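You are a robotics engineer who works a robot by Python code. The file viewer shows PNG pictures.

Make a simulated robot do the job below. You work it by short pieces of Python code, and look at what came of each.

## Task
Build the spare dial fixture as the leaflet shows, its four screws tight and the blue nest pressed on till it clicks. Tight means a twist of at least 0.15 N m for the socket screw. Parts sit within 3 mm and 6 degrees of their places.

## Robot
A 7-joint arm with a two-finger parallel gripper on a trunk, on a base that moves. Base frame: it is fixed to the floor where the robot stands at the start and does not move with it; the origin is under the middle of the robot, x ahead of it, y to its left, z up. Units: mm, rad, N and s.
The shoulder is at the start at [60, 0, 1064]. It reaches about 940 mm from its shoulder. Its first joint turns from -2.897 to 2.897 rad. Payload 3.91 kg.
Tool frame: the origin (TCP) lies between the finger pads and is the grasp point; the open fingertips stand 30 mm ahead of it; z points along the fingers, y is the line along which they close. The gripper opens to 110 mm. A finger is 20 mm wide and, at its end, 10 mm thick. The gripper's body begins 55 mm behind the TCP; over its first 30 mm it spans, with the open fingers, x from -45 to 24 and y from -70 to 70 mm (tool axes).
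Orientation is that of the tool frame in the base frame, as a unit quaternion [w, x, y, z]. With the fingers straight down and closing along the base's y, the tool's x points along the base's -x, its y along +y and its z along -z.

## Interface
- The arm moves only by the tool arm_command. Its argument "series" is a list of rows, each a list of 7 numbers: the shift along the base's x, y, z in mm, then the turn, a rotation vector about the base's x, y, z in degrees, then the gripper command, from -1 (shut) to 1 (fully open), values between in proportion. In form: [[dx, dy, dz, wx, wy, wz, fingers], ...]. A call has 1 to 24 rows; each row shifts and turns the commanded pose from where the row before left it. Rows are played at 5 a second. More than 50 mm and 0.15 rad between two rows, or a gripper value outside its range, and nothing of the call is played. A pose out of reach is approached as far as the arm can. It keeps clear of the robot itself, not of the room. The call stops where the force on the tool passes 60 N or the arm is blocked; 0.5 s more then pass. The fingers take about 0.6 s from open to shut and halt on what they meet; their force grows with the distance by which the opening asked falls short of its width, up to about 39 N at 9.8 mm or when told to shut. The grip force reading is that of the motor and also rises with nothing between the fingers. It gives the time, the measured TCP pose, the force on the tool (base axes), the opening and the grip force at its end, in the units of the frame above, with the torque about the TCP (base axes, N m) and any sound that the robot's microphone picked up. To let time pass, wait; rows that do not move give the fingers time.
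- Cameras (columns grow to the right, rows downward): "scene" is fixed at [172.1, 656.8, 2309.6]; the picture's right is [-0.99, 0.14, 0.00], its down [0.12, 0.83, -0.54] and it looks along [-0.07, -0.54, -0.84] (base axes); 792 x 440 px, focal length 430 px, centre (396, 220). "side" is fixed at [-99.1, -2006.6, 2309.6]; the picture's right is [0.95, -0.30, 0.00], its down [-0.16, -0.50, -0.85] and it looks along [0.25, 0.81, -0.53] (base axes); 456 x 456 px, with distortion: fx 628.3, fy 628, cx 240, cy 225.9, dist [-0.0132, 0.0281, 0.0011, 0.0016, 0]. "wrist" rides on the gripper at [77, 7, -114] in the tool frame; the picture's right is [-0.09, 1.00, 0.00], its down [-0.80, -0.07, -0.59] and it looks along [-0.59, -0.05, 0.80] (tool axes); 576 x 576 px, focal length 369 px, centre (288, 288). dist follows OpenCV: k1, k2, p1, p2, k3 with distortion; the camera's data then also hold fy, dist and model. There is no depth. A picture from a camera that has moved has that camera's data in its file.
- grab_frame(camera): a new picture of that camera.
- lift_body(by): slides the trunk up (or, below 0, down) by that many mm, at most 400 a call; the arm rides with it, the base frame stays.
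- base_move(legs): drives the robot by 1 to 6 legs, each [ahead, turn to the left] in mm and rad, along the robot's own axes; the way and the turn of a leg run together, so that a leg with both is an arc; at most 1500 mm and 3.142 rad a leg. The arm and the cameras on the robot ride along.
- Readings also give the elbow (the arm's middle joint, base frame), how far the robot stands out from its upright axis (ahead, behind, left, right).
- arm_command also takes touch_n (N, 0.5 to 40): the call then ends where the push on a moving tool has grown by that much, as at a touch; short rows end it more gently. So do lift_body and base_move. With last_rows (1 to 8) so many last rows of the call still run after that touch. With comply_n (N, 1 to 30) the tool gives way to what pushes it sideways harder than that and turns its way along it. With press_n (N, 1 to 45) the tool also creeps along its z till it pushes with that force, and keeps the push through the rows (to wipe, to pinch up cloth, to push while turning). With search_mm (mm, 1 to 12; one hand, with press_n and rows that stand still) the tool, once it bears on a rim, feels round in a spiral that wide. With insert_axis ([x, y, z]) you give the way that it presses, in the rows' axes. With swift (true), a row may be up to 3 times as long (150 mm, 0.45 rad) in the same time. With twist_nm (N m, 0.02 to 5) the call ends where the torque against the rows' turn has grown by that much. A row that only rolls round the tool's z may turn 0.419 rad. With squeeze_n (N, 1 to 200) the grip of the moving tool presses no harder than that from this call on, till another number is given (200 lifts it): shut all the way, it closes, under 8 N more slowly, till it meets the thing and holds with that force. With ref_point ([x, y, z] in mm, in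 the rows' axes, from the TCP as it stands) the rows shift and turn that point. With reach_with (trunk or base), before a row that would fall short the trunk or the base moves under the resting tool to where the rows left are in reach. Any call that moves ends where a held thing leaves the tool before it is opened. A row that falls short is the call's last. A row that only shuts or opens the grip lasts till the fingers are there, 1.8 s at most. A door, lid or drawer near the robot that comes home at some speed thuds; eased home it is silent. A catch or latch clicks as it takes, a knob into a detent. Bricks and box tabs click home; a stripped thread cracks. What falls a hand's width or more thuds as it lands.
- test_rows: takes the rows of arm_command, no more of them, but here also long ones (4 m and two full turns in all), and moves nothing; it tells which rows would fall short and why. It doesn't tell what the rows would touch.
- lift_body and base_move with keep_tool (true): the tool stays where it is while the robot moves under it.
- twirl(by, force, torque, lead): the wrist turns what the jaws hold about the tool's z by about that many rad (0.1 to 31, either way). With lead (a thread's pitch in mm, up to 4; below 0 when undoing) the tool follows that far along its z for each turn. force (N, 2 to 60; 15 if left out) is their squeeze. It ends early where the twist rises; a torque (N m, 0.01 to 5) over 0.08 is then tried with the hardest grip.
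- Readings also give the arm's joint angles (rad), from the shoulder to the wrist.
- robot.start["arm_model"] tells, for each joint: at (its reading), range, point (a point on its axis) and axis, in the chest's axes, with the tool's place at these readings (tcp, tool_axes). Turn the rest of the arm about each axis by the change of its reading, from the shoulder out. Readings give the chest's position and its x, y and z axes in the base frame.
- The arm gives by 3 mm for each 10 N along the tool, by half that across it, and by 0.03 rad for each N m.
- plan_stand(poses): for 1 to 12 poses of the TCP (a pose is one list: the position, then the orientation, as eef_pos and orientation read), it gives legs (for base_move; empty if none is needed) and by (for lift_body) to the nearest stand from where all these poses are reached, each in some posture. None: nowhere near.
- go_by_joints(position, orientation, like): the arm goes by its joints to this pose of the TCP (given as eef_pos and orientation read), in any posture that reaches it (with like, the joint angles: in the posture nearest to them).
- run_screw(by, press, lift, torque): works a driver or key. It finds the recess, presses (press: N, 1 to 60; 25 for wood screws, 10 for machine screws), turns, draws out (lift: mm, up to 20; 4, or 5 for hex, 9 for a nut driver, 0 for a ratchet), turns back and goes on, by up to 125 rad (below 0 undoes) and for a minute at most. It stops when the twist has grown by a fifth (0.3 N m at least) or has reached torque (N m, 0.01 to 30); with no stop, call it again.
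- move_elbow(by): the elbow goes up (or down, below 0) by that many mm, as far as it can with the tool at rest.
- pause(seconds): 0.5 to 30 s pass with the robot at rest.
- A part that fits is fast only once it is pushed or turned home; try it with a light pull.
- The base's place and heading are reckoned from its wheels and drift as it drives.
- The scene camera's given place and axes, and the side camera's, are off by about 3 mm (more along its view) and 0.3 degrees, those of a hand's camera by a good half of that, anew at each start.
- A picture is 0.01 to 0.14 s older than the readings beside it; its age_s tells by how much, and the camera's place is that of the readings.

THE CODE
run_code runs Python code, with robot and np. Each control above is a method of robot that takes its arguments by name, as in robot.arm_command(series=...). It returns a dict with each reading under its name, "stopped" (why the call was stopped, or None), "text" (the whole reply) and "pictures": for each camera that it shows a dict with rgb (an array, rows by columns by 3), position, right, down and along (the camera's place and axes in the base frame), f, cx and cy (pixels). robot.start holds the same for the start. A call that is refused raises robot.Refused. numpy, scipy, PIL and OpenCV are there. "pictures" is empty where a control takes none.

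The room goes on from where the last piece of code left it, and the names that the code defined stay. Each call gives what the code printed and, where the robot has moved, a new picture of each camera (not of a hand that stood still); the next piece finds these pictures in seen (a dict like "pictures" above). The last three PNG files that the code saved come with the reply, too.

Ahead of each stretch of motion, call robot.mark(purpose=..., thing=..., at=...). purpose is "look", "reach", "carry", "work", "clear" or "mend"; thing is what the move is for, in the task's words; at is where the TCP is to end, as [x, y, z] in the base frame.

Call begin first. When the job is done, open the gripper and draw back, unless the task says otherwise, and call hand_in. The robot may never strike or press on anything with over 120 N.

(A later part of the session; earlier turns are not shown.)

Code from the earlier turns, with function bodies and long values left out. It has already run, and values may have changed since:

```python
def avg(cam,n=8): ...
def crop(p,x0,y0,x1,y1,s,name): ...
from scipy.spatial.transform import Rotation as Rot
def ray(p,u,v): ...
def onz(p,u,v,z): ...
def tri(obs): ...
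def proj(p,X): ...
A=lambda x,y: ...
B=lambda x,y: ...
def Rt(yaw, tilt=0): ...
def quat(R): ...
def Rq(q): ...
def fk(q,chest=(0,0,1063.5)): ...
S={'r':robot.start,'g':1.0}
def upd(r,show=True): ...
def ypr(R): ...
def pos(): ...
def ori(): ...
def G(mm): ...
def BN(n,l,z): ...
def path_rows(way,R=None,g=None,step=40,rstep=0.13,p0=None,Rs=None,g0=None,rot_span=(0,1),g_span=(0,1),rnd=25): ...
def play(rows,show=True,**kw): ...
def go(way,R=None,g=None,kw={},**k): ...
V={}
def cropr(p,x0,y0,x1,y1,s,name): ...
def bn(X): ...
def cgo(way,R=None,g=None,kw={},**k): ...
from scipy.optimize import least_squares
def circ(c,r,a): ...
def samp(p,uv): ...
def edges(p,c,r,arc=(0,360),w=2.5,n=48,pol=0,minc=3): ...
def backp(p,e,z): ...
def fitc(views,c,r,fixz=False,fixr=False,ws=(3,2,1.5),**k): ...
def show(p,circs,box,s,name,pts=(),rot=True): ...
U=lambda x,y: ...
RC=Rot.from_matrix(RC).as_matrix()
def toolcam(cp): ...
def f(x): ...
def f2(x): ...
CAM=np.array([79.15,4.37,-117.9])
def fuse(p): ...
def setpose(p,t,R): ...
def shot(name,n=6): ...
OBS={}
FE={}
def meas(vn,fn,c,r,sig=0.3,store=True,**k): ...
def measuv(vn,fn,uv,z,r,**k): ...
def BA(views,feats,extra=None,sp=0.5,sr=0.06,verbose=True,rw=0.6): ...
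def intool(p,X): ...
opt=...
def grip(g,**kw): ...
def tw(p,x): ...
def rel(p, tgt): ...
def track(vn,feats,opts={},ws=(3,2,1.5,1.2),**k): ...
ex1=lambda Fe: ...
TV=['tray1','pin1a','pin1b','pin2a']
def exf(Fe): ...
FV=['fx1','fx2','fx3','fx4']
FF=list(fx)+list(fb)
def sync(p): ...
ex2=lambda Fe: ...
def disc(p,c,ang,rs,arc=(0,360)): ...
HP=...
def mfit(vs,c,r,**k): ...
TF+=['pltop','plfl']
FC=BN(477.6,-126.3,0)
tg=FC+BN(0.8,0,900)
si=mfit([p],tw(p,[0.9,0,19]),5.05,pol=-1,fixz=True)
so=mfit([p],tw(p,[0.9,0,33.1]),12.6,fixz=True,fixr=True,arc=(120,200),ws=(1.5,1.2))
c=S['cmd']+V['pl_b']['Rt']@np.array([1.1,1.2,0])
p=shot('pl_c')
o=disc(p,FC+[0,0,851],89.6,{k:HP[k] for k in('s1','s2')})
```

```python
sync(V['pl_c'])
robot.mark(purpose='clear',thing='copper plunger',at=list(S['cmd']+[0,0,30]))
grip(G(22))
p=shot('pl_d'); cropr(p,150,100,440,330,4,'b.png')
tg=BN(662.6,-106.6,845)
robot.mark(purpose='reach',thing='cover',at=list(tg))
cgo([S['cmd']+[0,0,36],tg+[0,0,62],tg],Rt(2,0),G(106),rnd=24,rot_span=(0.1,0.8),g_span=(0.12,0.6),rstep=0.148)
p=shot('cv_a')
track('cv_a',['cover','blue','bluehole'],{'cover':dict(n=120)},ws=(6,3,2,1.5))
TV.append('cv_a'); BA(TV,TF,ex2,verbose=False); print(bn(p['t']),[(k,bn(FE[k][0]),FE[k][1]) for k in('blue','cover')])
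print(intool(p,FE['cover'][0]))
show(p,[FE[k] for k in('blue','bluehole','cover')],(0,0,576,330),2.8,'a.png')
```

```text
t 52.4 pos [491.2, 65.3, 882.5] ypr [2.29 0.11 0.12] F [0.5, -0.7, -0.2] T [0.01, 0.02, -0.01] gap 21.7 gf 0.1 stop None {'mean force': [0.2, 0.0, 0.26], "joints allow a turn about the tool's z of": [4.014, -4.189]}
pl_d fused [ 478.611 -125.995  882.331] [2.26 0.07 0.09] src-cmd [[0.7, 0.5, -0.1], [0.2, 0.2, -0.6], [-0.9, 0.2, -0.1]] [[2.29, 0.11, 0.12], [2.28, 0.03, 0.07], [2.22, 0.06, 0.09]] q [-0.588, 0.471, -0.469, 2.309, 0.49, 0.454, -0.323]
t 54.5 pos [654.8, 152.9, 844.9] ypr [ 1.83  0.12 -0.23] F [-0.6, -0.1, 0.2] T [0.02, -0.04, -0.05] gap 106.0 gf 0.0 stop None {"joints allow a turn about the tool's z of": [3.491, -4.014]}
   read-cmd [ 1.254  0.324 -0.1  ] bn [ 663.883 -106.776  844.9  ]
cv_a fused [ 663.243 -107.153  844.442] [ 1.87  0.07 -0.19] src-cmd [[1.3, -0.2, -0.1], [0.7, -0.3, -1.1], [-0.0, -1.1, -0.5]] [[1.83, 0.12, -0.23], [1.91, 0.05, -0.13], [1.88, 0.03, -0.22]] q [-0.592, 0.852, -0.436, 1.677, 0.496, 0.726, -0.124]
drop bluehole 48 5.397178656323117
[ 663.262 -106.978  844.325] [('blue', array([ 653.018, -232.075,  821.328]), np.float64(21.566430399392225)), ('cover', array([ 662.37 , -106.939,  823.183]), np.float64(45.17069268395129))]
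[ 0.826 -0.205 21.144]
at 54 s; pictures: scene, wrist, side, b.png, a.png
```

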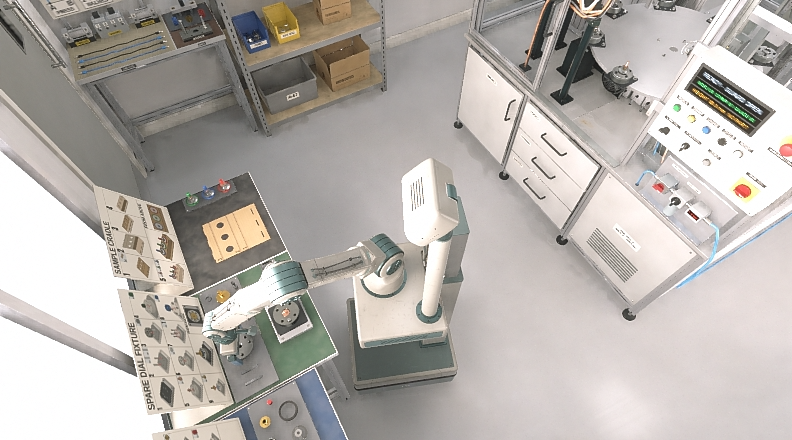

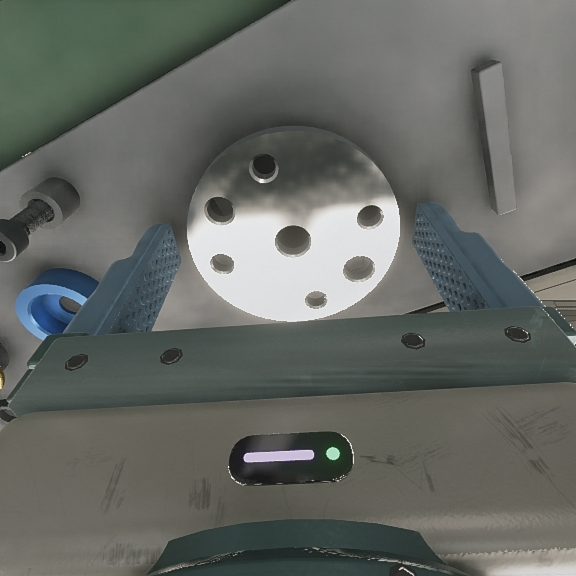

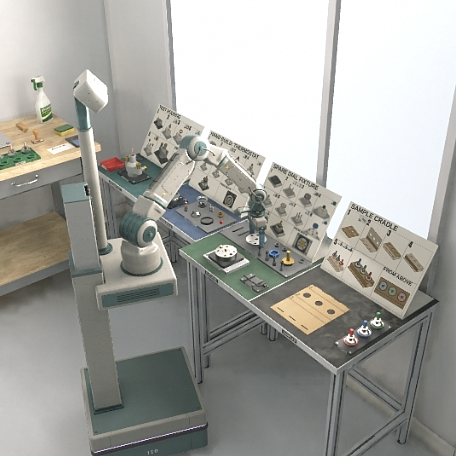

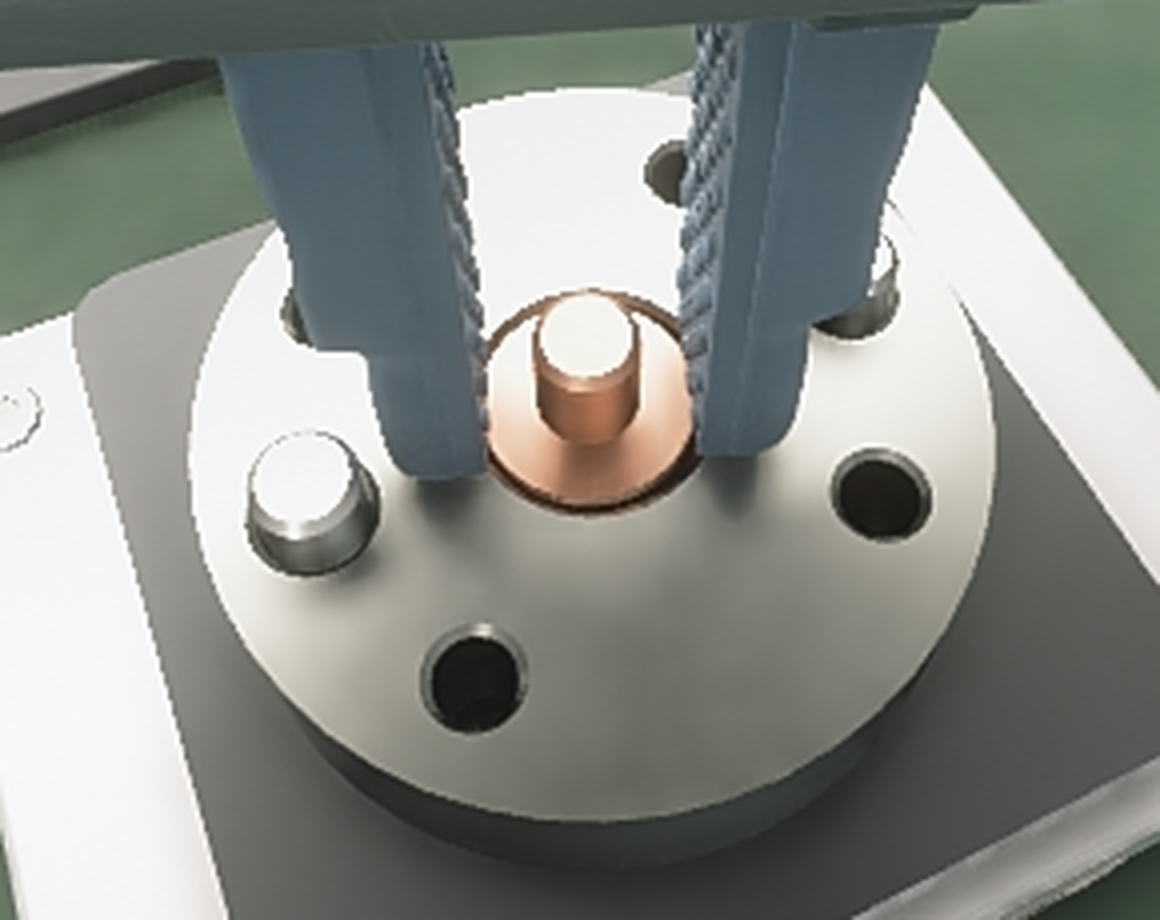

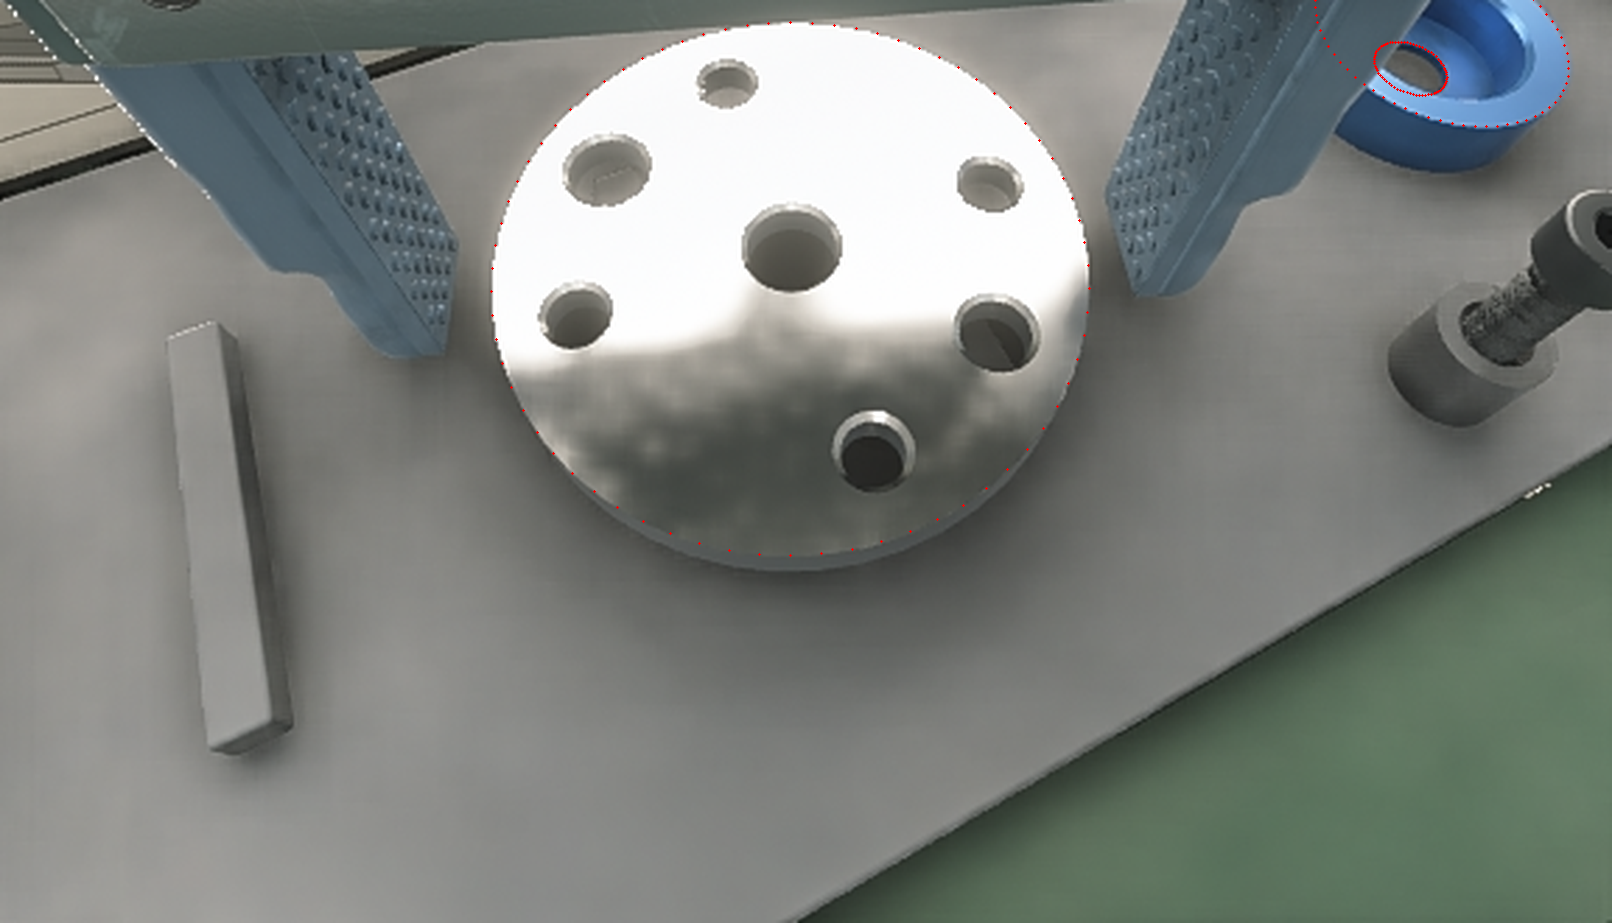

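```python
sync(V['cv_a'])
cgo(S['cmd']+V['cv_a']['Rt']@np.array([0.8,-0.2,-1.0]),g=G(96)); grip(-1)
FC=BN(477.5,-126.5,0)
tg=FC+[0,0,898.5]
robot.mark(purpose='carry',thing='cover',at=list(FC+[0,0,881]))
cgo([S['cmd']+[0,0,70],tg+[0,0,18],tg],Rt(52.3,0),rnd=28,rot_span=(0.15,0.95),rstep=0.148)
p=shot('cv_b'); track('cv_b',['b1','b2','b3'],pol=1); FV.append('cv_b'); BA(FV,FF,exf,verbose=False); print(bn(p['t']))
CP=dict(HP); CP['c']=(0,0,8); CP['A']=(0,33,7.45);CP['B']=(180,33,6.5)
o=disc(p,tw(p,[0,0,21.7]),89.6,CP)
print('err A',bn(FE['hA'][0]-o['A'][0]),'err B',bn(FE['hB'][0]-o['B'][0]))
show(p,list(o.values())+[FE[k] for k in('b1','b2','b3','b4')],(60,0,520,330),3.5,'a.png')
q=V['pl_d']; track('pl_d',['b1','b2','b4'],pol=1); FV.append('pl_d'); BA(FV,FF,exf,verbose=False)
mfit([q],FC+[0,0,863.5],4.9,fixz=True,pol=-1); mfit([V['pl_b'],V['pl_c'],V['pl_d']],BN(477.7,-93.7,859),5,fixz=True,pol=-1);mfit([V['pl_b']],BN(477.2,-159.7,859),4,fixz=True,pol=-1)
```

```text
t 55.2 pos [653.3, 152.3, 846.1] ypr [ 1.83  0.12 -0.23] F [0.2, 0.3, 0.8] T [-0.01, -0.02, 0.0] gap 95.8 gf 0.0 stop None {"joints allow a turn about the tool's z of": [3.491, -4.014]}
   read-cmd [-0.21   0.044  0.773] bn [ 662.267 -106.762  846.1  ]
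t 56.2 pos [653.4, 152.4, 846.1] ypr [ 1.83  0.12 -0.23] F [-1.7, -0.3, 1.5] T [-0.11, 0.0, 0.05] gap 89.4 gf 38.7 stop None {'mean force': [-0.34, -0.26, 0.54], "joints allow a turn about the tool's z of": [3.491, -4.014]}
t 58.5 pos [487.3, 63.3, 898.5] ypr [52.21 -0.31 -0.15] F [-0.2, 1.1, -3.4] T [0.0, -0.02, 0.01] gap 89.4 gf 38.7 stop None {"joints allow a turn about the tool's z of": [4.887, -3.316]}
   read-cmd [-2.511 -0.683  0.   ] bn [ 474.918 -126.181  898.5  ]
cv_b fused [ 475.374 -125.806  898.842] [52.2  -0.4  -0.09] src-cmd [[-2.6, 0.3, 0.0], [-2.9, 0.2, 0.2], [-0.9, 1.5, 0.8]] [[52.21, -0.31, -0.15], [52.22, -0.37, -0.04], [52.18, -0.52, -0.07]] q [-0.426, 0.389, -0.283, 2.32, 0.253, 0.454, -0.976]
[ 475.7   -125.475  899.094]
rim [ 476.141 -125.566  877.395] 45.21234388991667 0.1282518401896624
A [476.107 -92.603 877.395] 0.16 44 rad 32.96 ang 90.06
B [ 475.7   -158.901  877.395] 0.18 38 rad 33.34 ang 89.24
s1 [ 452.31  -101.931  877.395] 0.05 40 rad 33.56 ang 90.24
s2 [ 452.006 -149.319  877.395] 0.04 38 rad 33.86 ang 89.54
s3 [ 499.398 -149.535  877.395] 0.08 44 rad 33.4 ang 89.14
s4 [ 499.988 -101.953  877.395] 0.13 43 rad 33.56 ang 89.72
c [ 475.927 -125.685  877.395] 0.19 48 rad 0.24 ang 209.14
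err A [  1.302  -1.413 -50.115] err B [  1.245  -1.199 -50.115]
[ 478.283 -126.228  863.5  ] 4.98 0.09 [48]
[477.724 -93.698 859.   ] 4.92 0.08 [46, 47, 47]
[ 477.101 -159.549  859.   ] 3.96 0.05 [43]
at 58 s; pictures: scene, wrist, side, a.png
```

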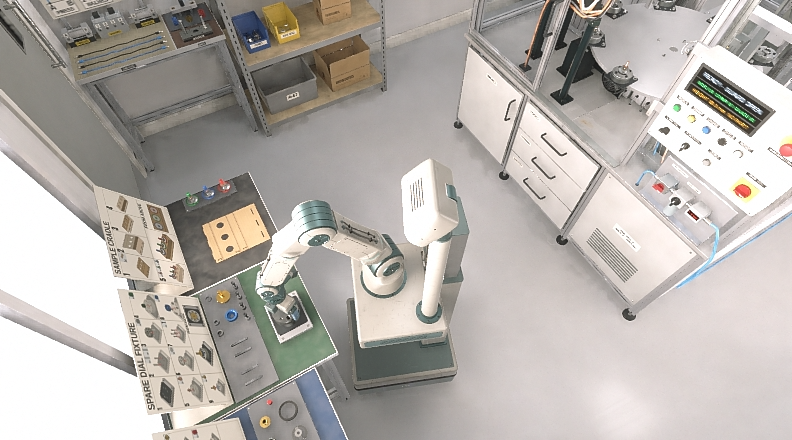

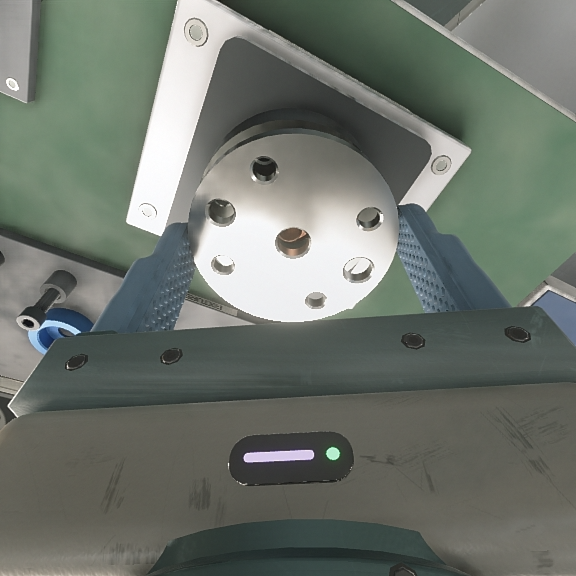

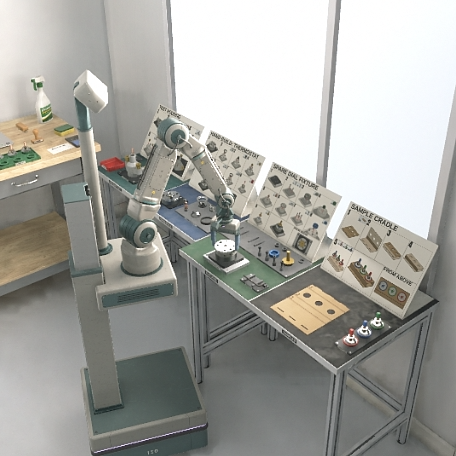

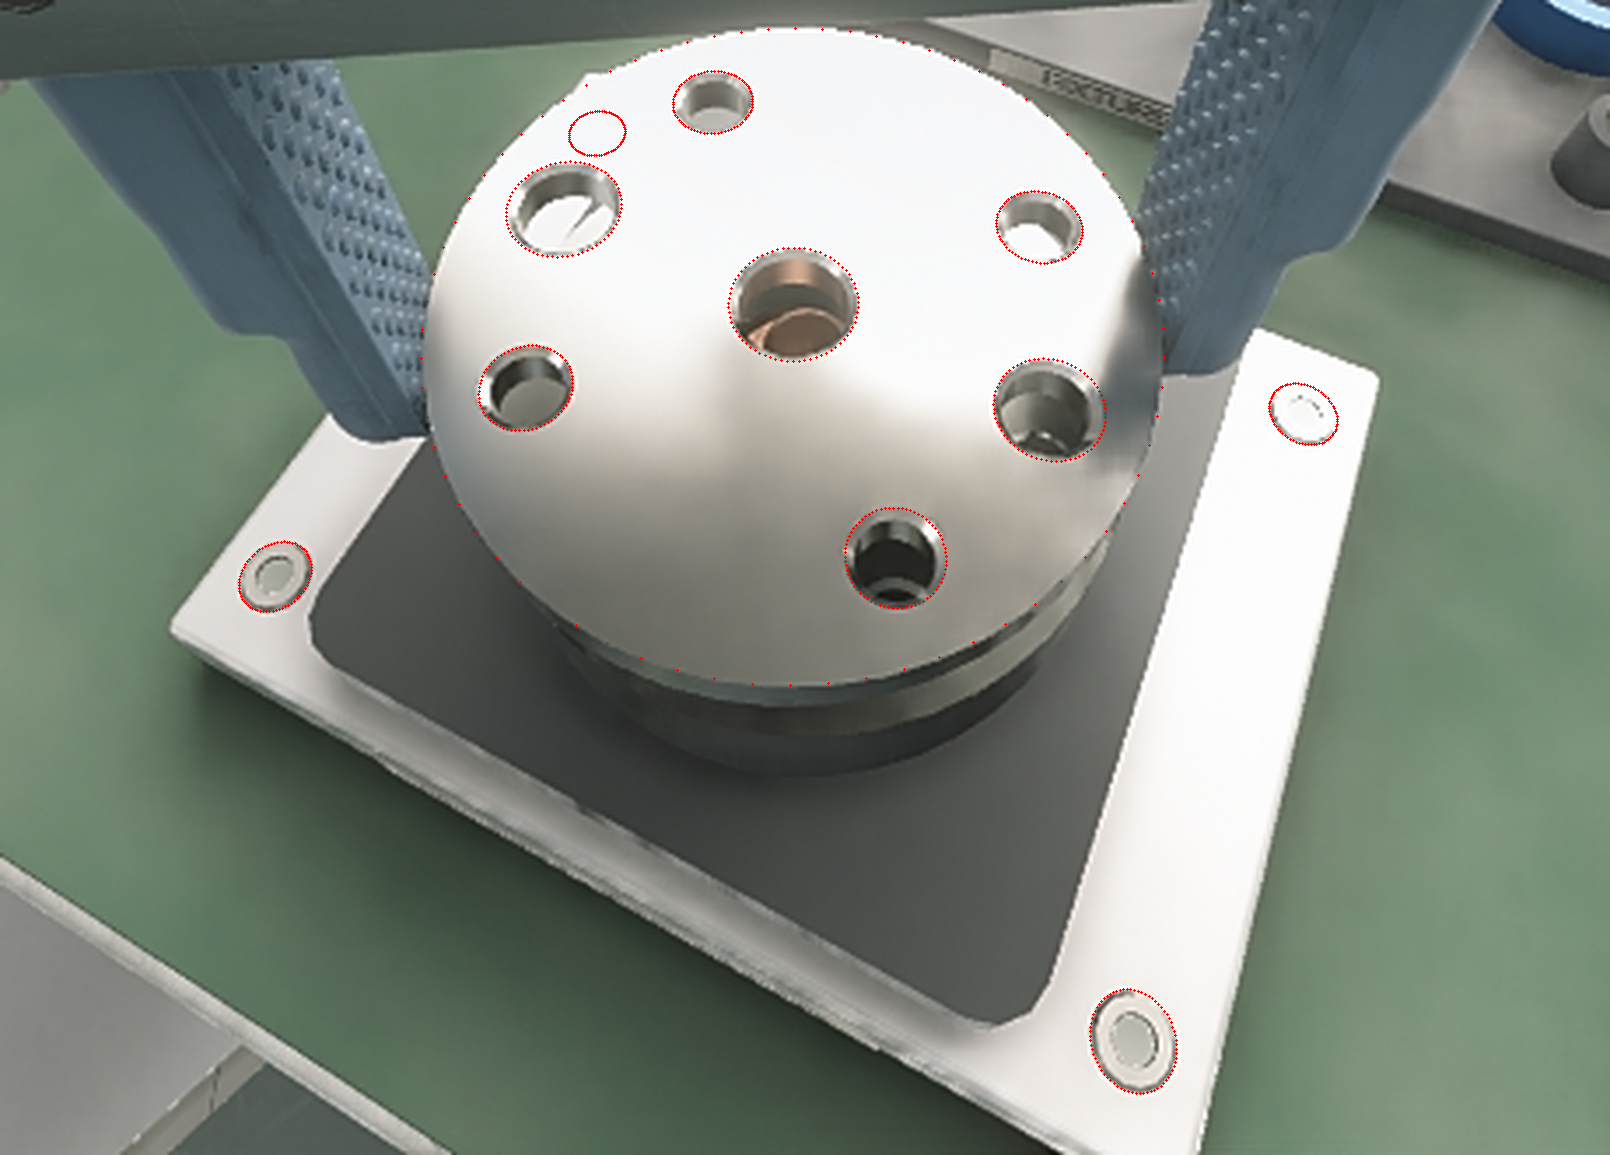

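```python
sync(V['cv_b'])
c=S['cmd']+BN(1.8,-0.8,0)
r=cgo([c+[0,0,-2.5],c+[0,0,-22]],Rt(52.1,0),step=3.5,rnd=1,rot_span=(0,0.12),kw=dict(touch_n=10))
p=shot('cv_c'); track('cv_c',['b1','b2','b3'],pol=1); FV.append('cv_c'); BA(FV,FF,exf,verbose=False); print(bn(p['t']))
o=disc(p,tw(p,[0,0,21.7]),89.6,CP)
show(p,list(o.values())+[FE[k] for k in('b1','b2','b3','b4')],(60,0,520,330),3.5,'a.png')
# screws in the tray
q=V['tray1']
sc_uv=[(831,764),(1041,746),(1245,726),(1448,707)]
for z in (850,858): print([bn(onz(q,*U(*u),z)) for u in sc_uv])
print(bn(tri([(q,*U(*sc_uv[3])),(V['fx1'],8.5,372)])[0]))
crop(V['cv_b'],0,250,110,360,8,'b.png'); crop(q,30,30,310,120,5.5,'c.png')
```

```text
t 60.8 pos [490.8, 64.9, 881.5] ypr [52.11  0.26  0.25] F [-0.9, -0.6, -1.7] T [0.0, 0.1, -0.01] gap 89.4 gf 38.8 stop stopped in row 8: the force on the tool changed by as much as was asked; the commanded pose now lies on the row's line, as far along as the tool got {"joints allow a turn about the tool's z of": [4.887, -3.316], 'stopped in row 8': "the force on the tool changed by as much as was asked; the commanded pose now lies on the row's line, as far along as the tool got"}
   read-cmd [0. 0. 0.] bn [ 478.763 -126.027  881.5  ]
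cv_c fused [ 478.57  -126.384  880.629] [52.09  0.31  0.25] src-cmd [[0.0, 0.0, 0.0], [-0.6, -0.9, -1.0], [0.0, -0.2, -1.6]] [[52.11, 0.26, 0.25], [52.03, 0.31, 0.25], [52.13, 0.36, 0.25]] q [-0.405, 0.445, -0.258, 2.306, 0.269, 0.424, -0.984]
[ 478.635 -126.271  880.899]
rim [ 478.598 -126.428  859.2  ] 45.027626172249576 0.07110632180273768
A [478.919 -93.28  859.2  ] 0.2 46 rad 33.15 ang 89.44
B [ 478.16  -159.795  859.2  ] 0.12 34 rad 33.37 ang 89.25
s1 [ 455.104 -102.532  859.2  ] 0.05 42 rad 33.51 ang 89.51
s2 [ 454.733 -150.081  859.2  ] 0.04 40 rad 33.6 ang 89.74
s3 [ 501.88 -150.41  859.2 ] 0.13 48 rad 33.42 ang 89.15
s4 [ 502.491 -102.952  859.2  ] 0.17 43 rad 33.5 ang 89.5
c [ 478.567 -126.527  859.2  ] 0.15 48 rad 0.1 ang 252.85
[array([ 605.394, -193.143,  850.   ]), array([ 604.592, -239.135,  850.   ]), array([ 604.272, -284.768,  850.   ]), array([ 603.776, -331.009,  850.   ])]
[array([ 604.613, -192.914,  858.   ]), array([ 603.835, -237.487,  858.   ]), array([ 603.526, -281.711,  858.   ]), array([ 603.045, -326.525,  858.   ])]
[ 603.583 -329.954  851.938]
at 61 s; pictures: scene, wrist, side, a.png, b.png, c.png
```

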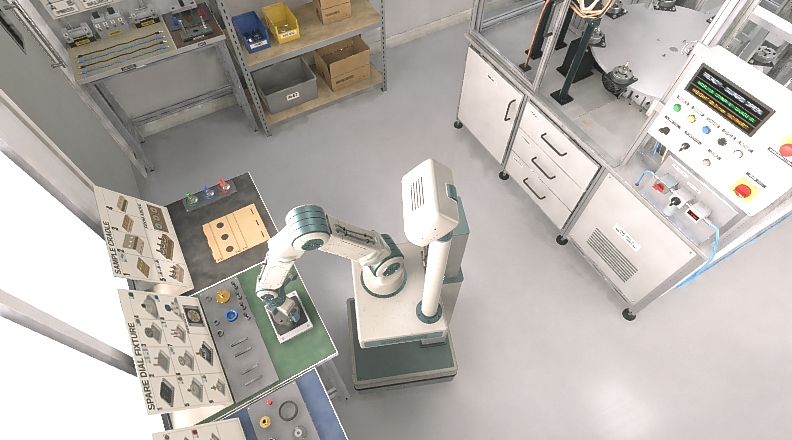

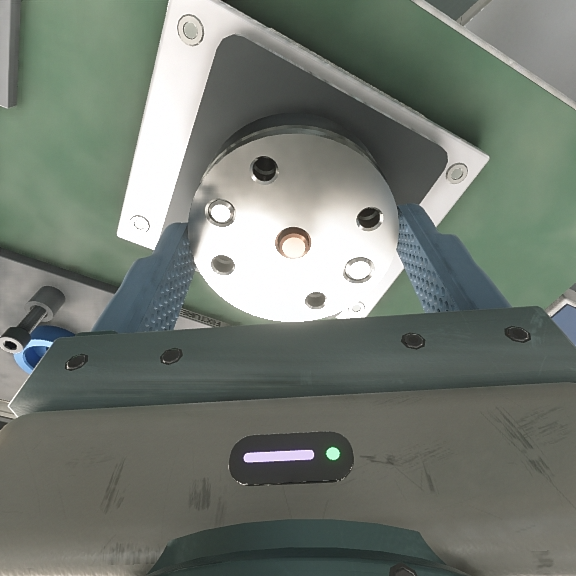

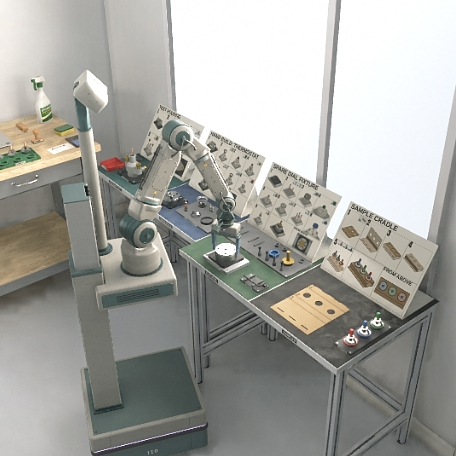

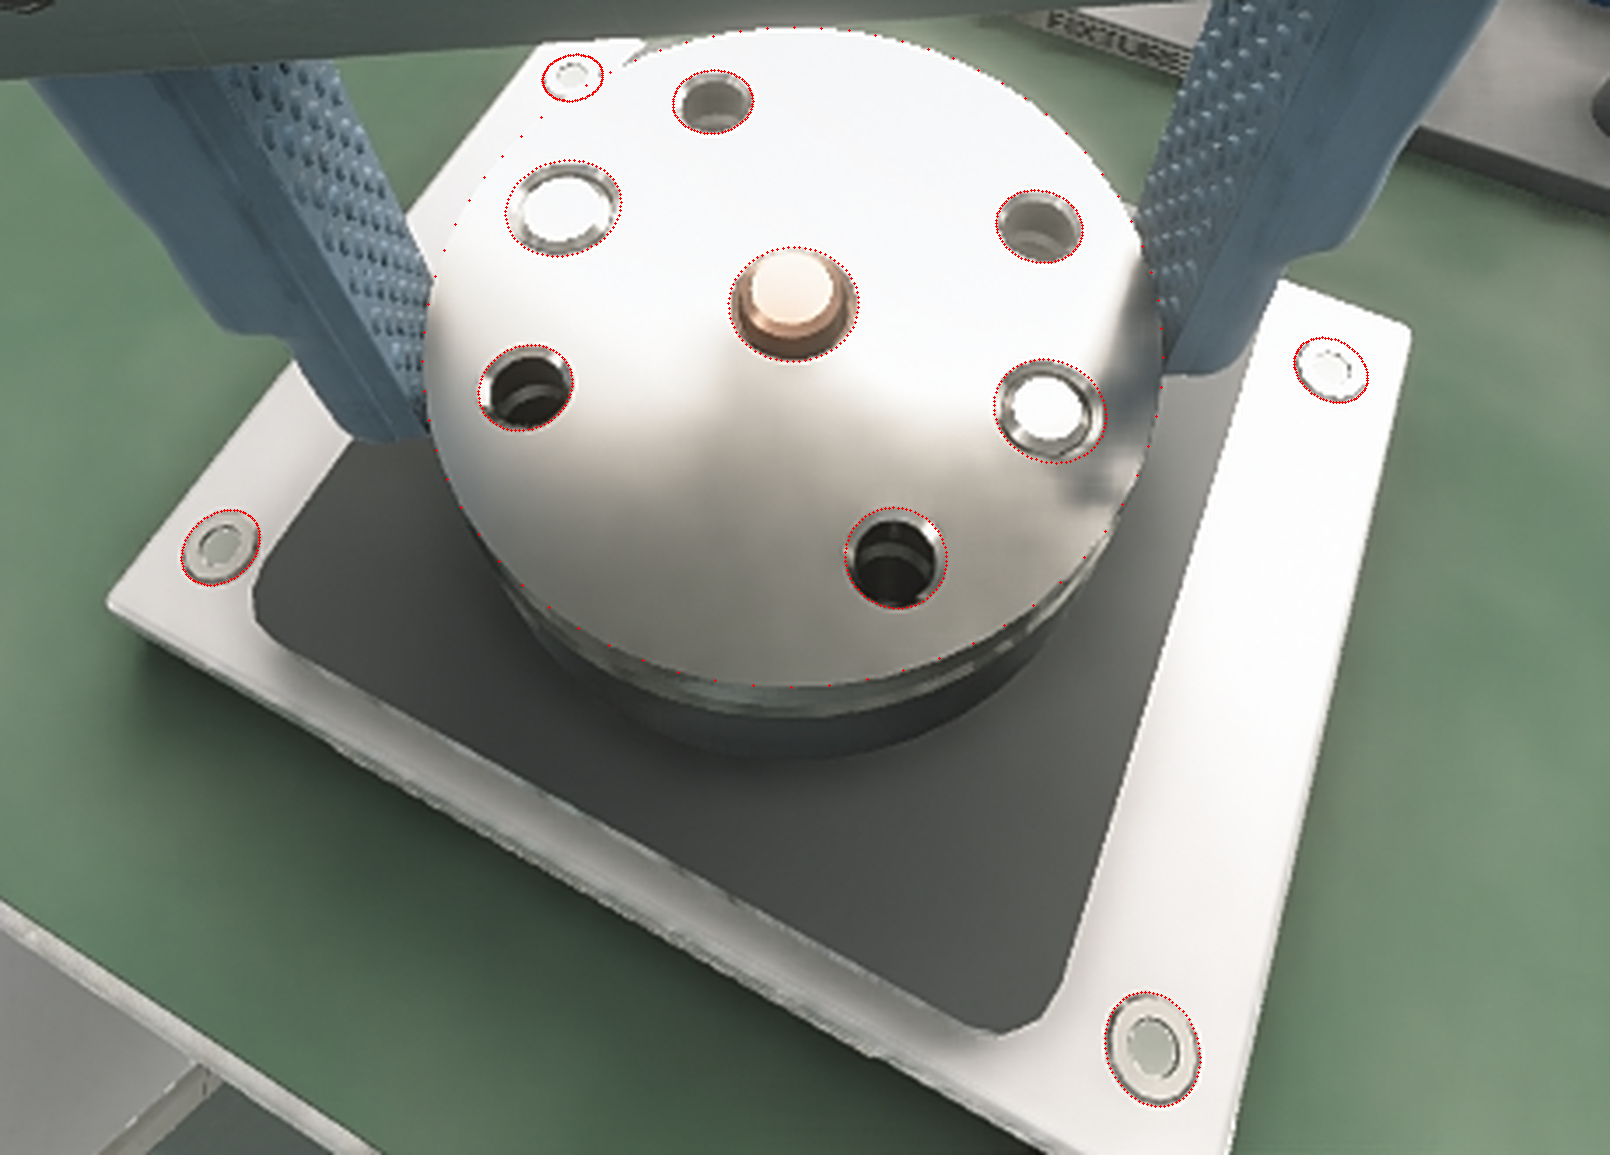

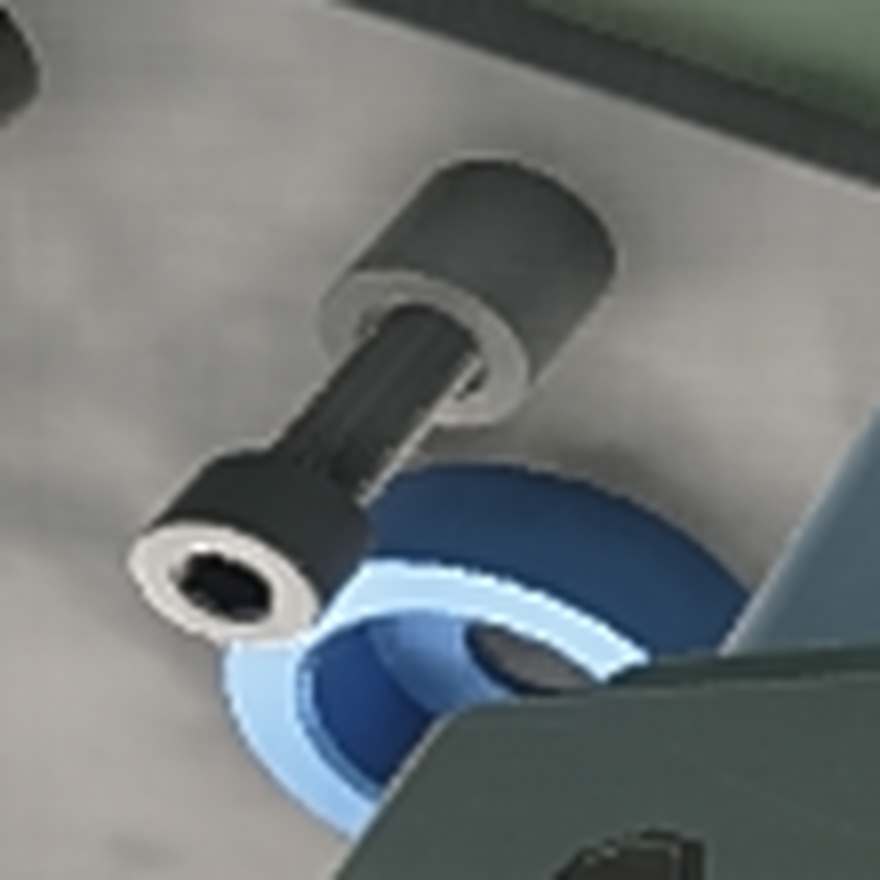

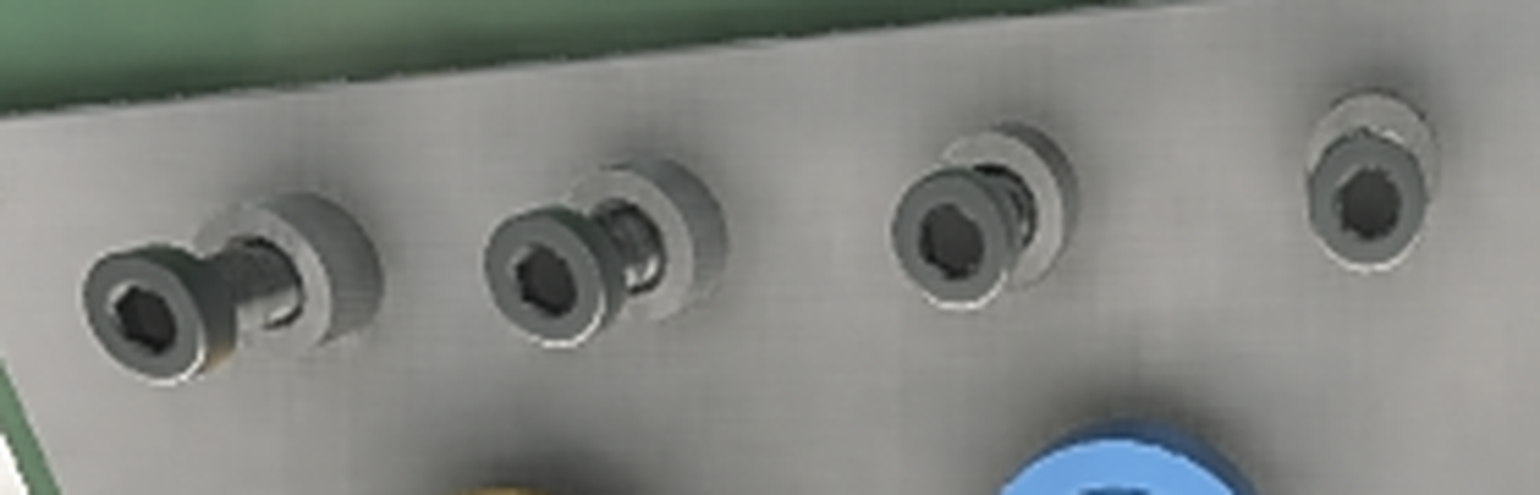

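```python
p=V['cv_c']
hb=mfit([p],FC+[0,0,827.2],45,fixz=True,fixr=True,arc=(170,250),n=80)
ht=mfit([p],FC+[0,0,851],45,fixz=True,fixr=True,arc=(170,250),n=80,ws=(1.5,1.2))
q=V['cv_b']; mfit([q],FC+[0,0,827.2],45,fixz=True,fixr=True,arc=(170,250),n=80); mfit([q],FC+[0,0,851],45,fixz=True,fixr=True,arc=(175,250),n=80)
show(p,[hb,ht,(o['rim'][0]-[0,0,8],45),o['rim']],(180,100,410,220),7,'a.png')
hs1=mfit([V['tray1'],V['cv_b'],V['cv_c']],BN(604.8,-193,855.5),6.3)
SCR=[mfit([V['tray1']],onz(V['tray1'],*U(*u),855.5),6.4,fixz=True) for u in sc_uv]
# calibration of the camera on the hand from all fixture and tray views
def cal(x):
    global CAM,RC
    CAM=CAM0+x[:3]; RC=Rot.from_rotvec(np.radians(x[3:6])).as_matrix()@RC0
CAM0=CAM.copy(); RC0=RC.copy()
views=FV+TV; feats=FF+TF; keys=[k for k in OBS if k[0] in views and k[1] in feats]; nv=len(views)
x0=np.r_[np.zeros(6),np.zeros(6*nv),np.concatenate([np.r_[FE[f][0],FE[f][1]] for f in feats])]
def fun(X):
    x=X[6:]; C=CAM0+X[:3]; Rc=Rot.from_rotvec(np.radians(X[3:6])).as_matrix()@RC0; PP={}
    for i,v in enumerate(views):
        R=Rot.from_rotvec(np.radians(x[6*i+3:6*i+6])).as_matrix()@V[v]['R0']; M=R@Rc
        PP[v]=dict(position=V[v]['t0']+x[6*i:6*i+3]+R@C,right=M[:,0],down=M[:,1],along=M[:,2],f=369.,cx=288.,cy=288.)
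    Fe={f:(x[6*nv+4*j:6*nv+4*j+3],x[6*nv+4*j+3]) for j,f in enumerate(feats)}
    o=[X[:3]/2,X[3:6]/0.2,(x[:6*nv].reshape(-1,6)/([.45]*3+[.05]*3)).ravel(),1e-2*(X-x0)[6+6*nv:]]
    for v,f_ in keys:
        u,w,rh,sg=OBS[v,f_]; o.append((proj(PP[v],Fe[f_][0])-[u,w])/sg)
    return np.concatenate(o+[exf(Fe)[:-1],ex2(Fe)])
s=least_squares(fun,x0,loss='soft_l1',f_scale=2,max_nfev=15); C=np.sqrt(np.diag(np.linalg.inv(s.jac.T@s.jac)))
print(s.x[:6],C[:6])
```

```text
[ 477.735 -126.718  827.2  ] 45 0.05 [68]
[ 477.486 -126.81   851.   ] 45 0.03 [80]
[ 477.718 -126.726  827.2  ] 45 0.05 [74]
[ 477.463 -126.791  851.   ] 45 0.04 [74]
[ 604.095 -193.276  856.728] 6.28 0.1 [48, 0, 16]
[ 604.224 -193.29   855.5  ] 6.3 0.06 [48]
[ 603.957 -238.92   855.5  ] 6.1 0.06 [48]
[ 603.534 -284.145  855.5  ] 6.21 0.13 [48]
[ 603.16 -329.62  855.5 ] 6.22 0.08 [48]
[ 0.243  0.092 -0.036 -0.032  0.103  0.069] [0.61  0.441 1.984 0.079 0.102 0.094]
at 61 s; pictures: a.png
```

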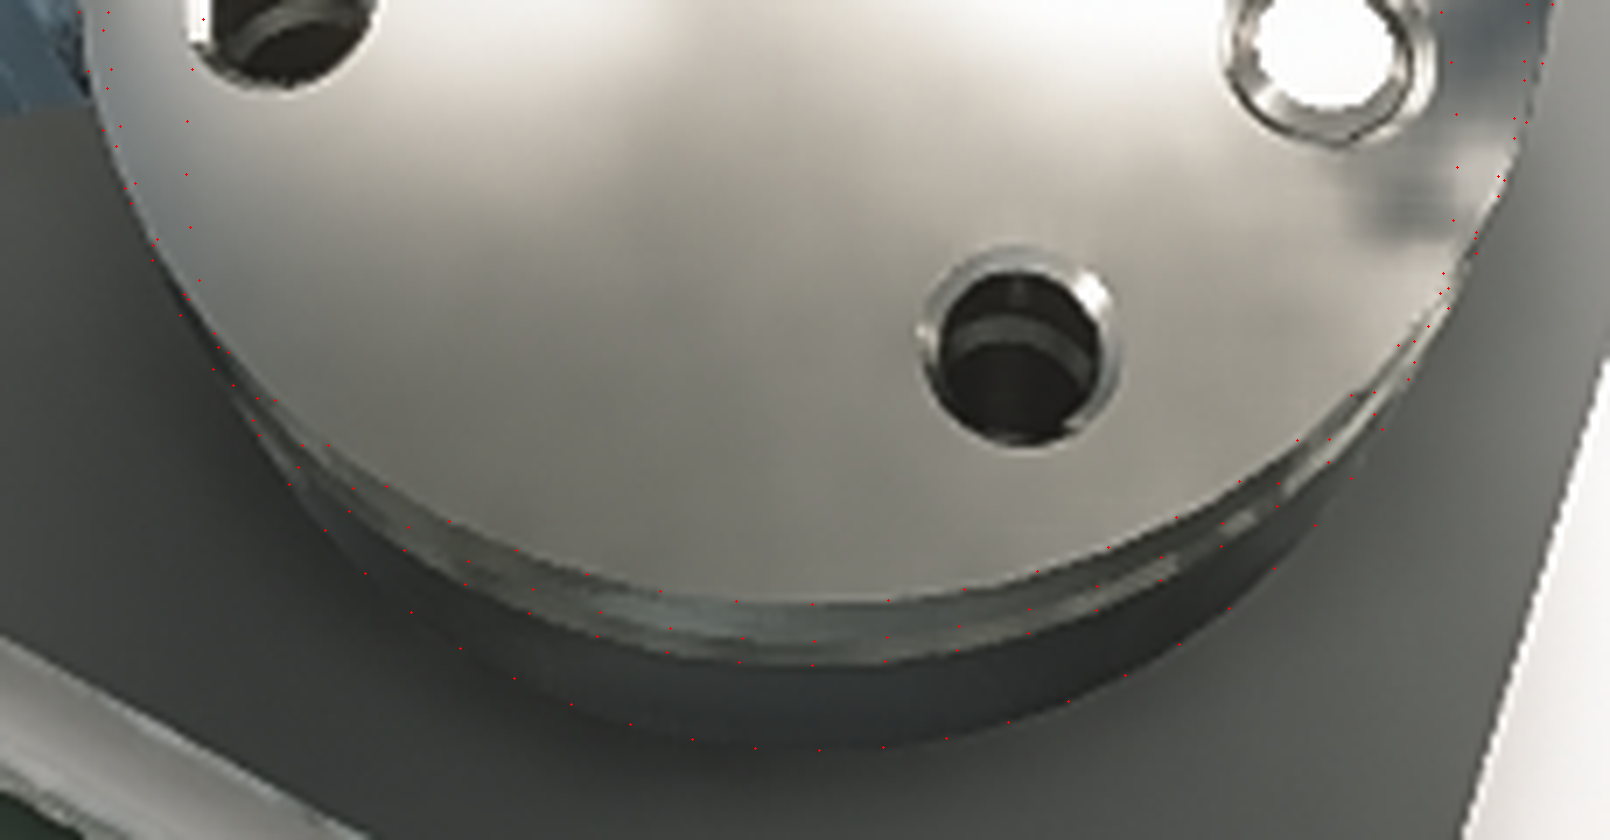

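```python
sync(V['cv_c'])
cgo(S['cmd']+BN(-1.0,-0.3,0))
p=shot('cv_d'); track('cv_d',['b1','b2','b3'],pol=1); FV.append('cv_d'); BA(FV,FF,exf,verbose=False); print(bn(p['t']))
o=disc(p,tw(p,[0,0,21.7]),89.6,CP); hb=mfit([p],FC+[0,0,827.2],45,fixz=True,fixr=True,arc=(170,250),n=80)
print([(k,bn(FE[k][0])) for k in FF])
```

```text
t 61.3 pos [490.6, 64.6, 880.7] ypr [52.11  0.31  0.15] F [-0.7, 0.9, -2.3] T [0.03, 0.05, 0.0] gap 89.4 gf 38.7 stop None {"joints allow a turn about the tool's z of": [4.887, -3.316]}
   read-cmd [ 0.638  0.631 -0.199] bn [ 478.464 -126.229  880.7  ]
cv_d fused [ 478.424 -126.79   880.791] [52.16  0.24  0.15] src-cmd [[0.8, 0.3, -0.2], [0.7, -0.7, 0.2], [0.9, -0.3, -0.3]] [[52.11, 0.31, 0.15], [52.19, 0.18, 0.16], [52.17, 0.23, 0.15]] q [-0.403, 0.443, -0.257, 2.307, 0.269, 0.422, -0.988]
[ 478.28  -126.778  880.847]
rim [ 478.288 -126.971  859.147] 45.03894300100611 0.06957450069957716
A [478.571 -93.776 859.147] 0.22 45 rad 33.2 ang 89.51
B [ 477.886 -160.332  859.147] 0.13 34 rad 33.36 ang 89.31
s1 [ 454.764 -103.1    859.147] 0.05 41 rad 33.51 ang 89.58
s2 [ 454.417 -150.607  859.147] 0.04 40 rad 33.59 ang 89.72
s3 [ 501.61  -150.906  859.147] 0.13 48 rad 33.42 ang 89.26
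s4 [ 502.164 -103.451  859.147] 0.18 43 rad 33.51 ang 89.57
c [ 478.295 -127.011  859.147] 0.16 46 rad 0.04 ang 279.33
[ 477.751 -126.727  827.2  ] 45 0.05 [56]
[('hA', array([477.447, -93.997, 827.156])), ('hB', array([ 476.985, -160.114,  827.156])), ('h1', array([ 454.057, -103.188,  827.074])), ('h2', array([ 453.527, -150.388,  827.22 ])), ('h3', array([ 500.841, -151.091,  827.154])), ('b1', array([429.918, -57.428, 815.186])), ('b2', array([ 428.474, -195.717,  815.194])), ('b3', array([ 524.867, -196.857,  815.196])), ('b4', array([526.239, -58.416, 815.189])), ('h4', array([ 501.296, -103.556,  827.154]))]
at 61 s; pictures: scene, wrist, side
```

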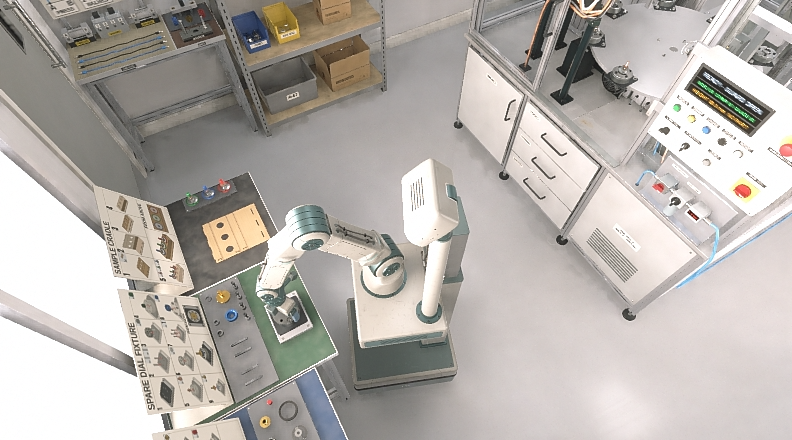

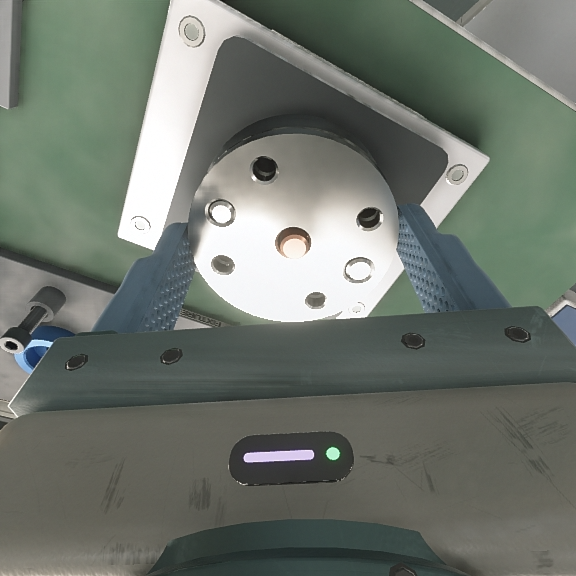

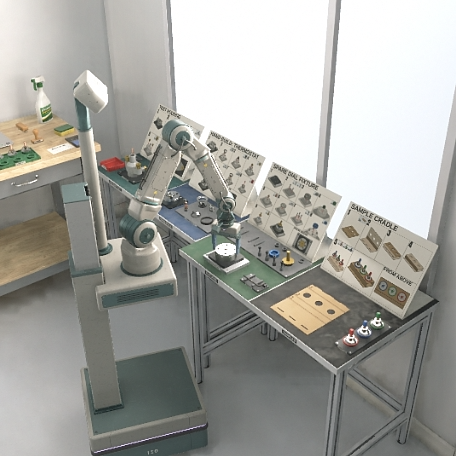

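```python
sync(V['cv_d'])
d=BN(-0.9,0.1,0)
play([[*d,0,0,0,-1],[0,0,0,0,0,0,-1]]); S['cmd']+=d
robot.mark(purpose='clear',thing='cover',at=list(S['cmd']+[0,0,30]))
grip(G(102))
p=shot('cv_e'); track('cv_e',['b1','b2','b3'],pol=1); FV.append('cv_e'); BA(FV,FF,exf,verbose=False); print(bn(p['t']))
o=disc(p,FC+[0,0,859.1],89.6,CP); COV=o
sync(p)
tg=BN(604.3,-193.3,879.2)
robot.mark(purpose='reach',thing='socket screw 1',at=list(tg))
cgo([S['cmd']+[0,0,38],tg+[0,0,40],tg],Rt(40,0),G(27),rnd=20,rot_span=(0.1,0.8),g_span=(0.12,0.55),step=30)
p=shot('s1_a')
def loc(vn,feats,opts={},**k):
    # pose of one view from known features
    p=V[vn]; track(vn,feats,opts,**k); fs=[f for f in feats if (vn,f) in OBS]
    def fun(x):
        setpose(p,p['t0']+x[:3],Rot.from_rotvec(np.radians(x[3:])).as_matrix()@p['R0'])
        return np.concatenate([x/([.5]*3+[.06]*3)]+[(proj(p,FE[f][0])-OBS[vn,f][:2])/.3 for f in fs])
    s=least_squares(fun,np.zeros(6),loss='soft_l1',f_scale=2); fun(s.x); print(vn,'loc',bn(p['t']),'d',bn(s.x[:3]),'res',np.round(s.fun[6:]*.3,2))
loc('s1_a',['blue'])
h=mfit([p],SCR[0][0],6.25,fixz=True); print(intool(p,h[0])); mfit([p,V['tray1']],*h)
show(p,[h,FE['blue']]+SCR[1:],(0,60,460,330),3.5,'a.png')
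```

```text
t 61.8 pos [490.6, 64.6, 880.8] ypr [52.11  0.31  0.15] F [0.1, 0.7, -3.3] T [0.0, 0.02, 0.02] gap 89.4 gf 38.9 stop None {"joints allow a turn about the tool's z of": [4.887, -3.316]}
t 62.4 pos [489.8, 63.8, 881.8] ypr [52.11  0.31  0.15] F [-0.4, 0.3, -0.1] T [0.01, -0.01, 0.03] gap 102.0 gf 0.1 stop None {'mean force': [0.18, 0.23, -1.05], "joints allow a turn about the tool's z of": [4.887, -3.316]}
cv_e fused [ 477.431 -126.663  881.567] [52.13  0.26  0.15] src-cmd [[0.0, 0.0, 1.0], [0.0, -0.4, 0.0], [0.1, 0.4, 1.2]] [[52.11, 0.31, 0.15], [52.18, 0.23, 0.19], [52.11, 0.25, 0.12]] q [-0.403, 0.443, -0.257, 2.309, 0.269, 0.421, -0.988]
[ 477.439 -126.329  881.026]
rim [ 477.893 -127.143  859.1  ] 44.94144953680868 0.08259641742287016
A [478.027 -94.238 859.1  ] 0.19 48 rad 32.91 ang 89.77
B [ 477.591 -160.046  859.1  ] 0.19 48 rad 32.9 ang 89.47
s1 [ 454.293 -103.423  859.1  ] 0.05 41 rad 33.46 ang 89.85
s2 [ 454.028 -150.637  859.1  ] 0.04 40 rad 33.49 ang 89.55
s3 [ 501.222 -150.915  859.1  ] 0.15 48 rad 33.31 ang 89.46
s4 [ 501.585 -103.591  859.1  ] 0.16 43 rad 33.41 ang 89.83
c [ 477.907 -127.104  859.1  ] 0.13 43 rad 0.04 ang 70.55
t 64.6 pos [633.3, 50.5, 877.9] ypr [40.24  0.29 -0.14] F [1.0, 0.2, 0.3] T [-0.01, -0.02, -0.02] gap 27.1 gf 0.1 stop None {"joints allow a turn about the tool's z of": [4.538, -3.316]}
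   read-cmd [ 0.83   0.254 -1.3  ] bn [ 605.164 -193.379  877.9  ]
s1_a fused [ 605.024 -193.069  877.945] [40.2   0.25 -0.1 ] src-cmd [[0.9, -0.1, -1.3], [0.1, -0.2, -1.7], [1.2, 1.0, -0.8]] [[40.24, 0.29, -0.14], [40.18, 0.24, -0.11], [40.18, 0.22, -0.07]] q [-0.339, 0.686, -0.312, 1.836, 0.312, 0.67, -0.855]
s1_a loc [ 604.469 -192.747  877.556] d [-0.555  0.323 -0.39 ] res [ 0.08 -0.11]
[ 603.628 -193.911  855.5  ] 6.14 0.08 [48]
[ 1.059 -0.813 22.062]
[ 604.464 -193.502  853.778] 6.29 0.13 [48, 48]
at 65 s; pictures: scene, wrist, side, a.png
```

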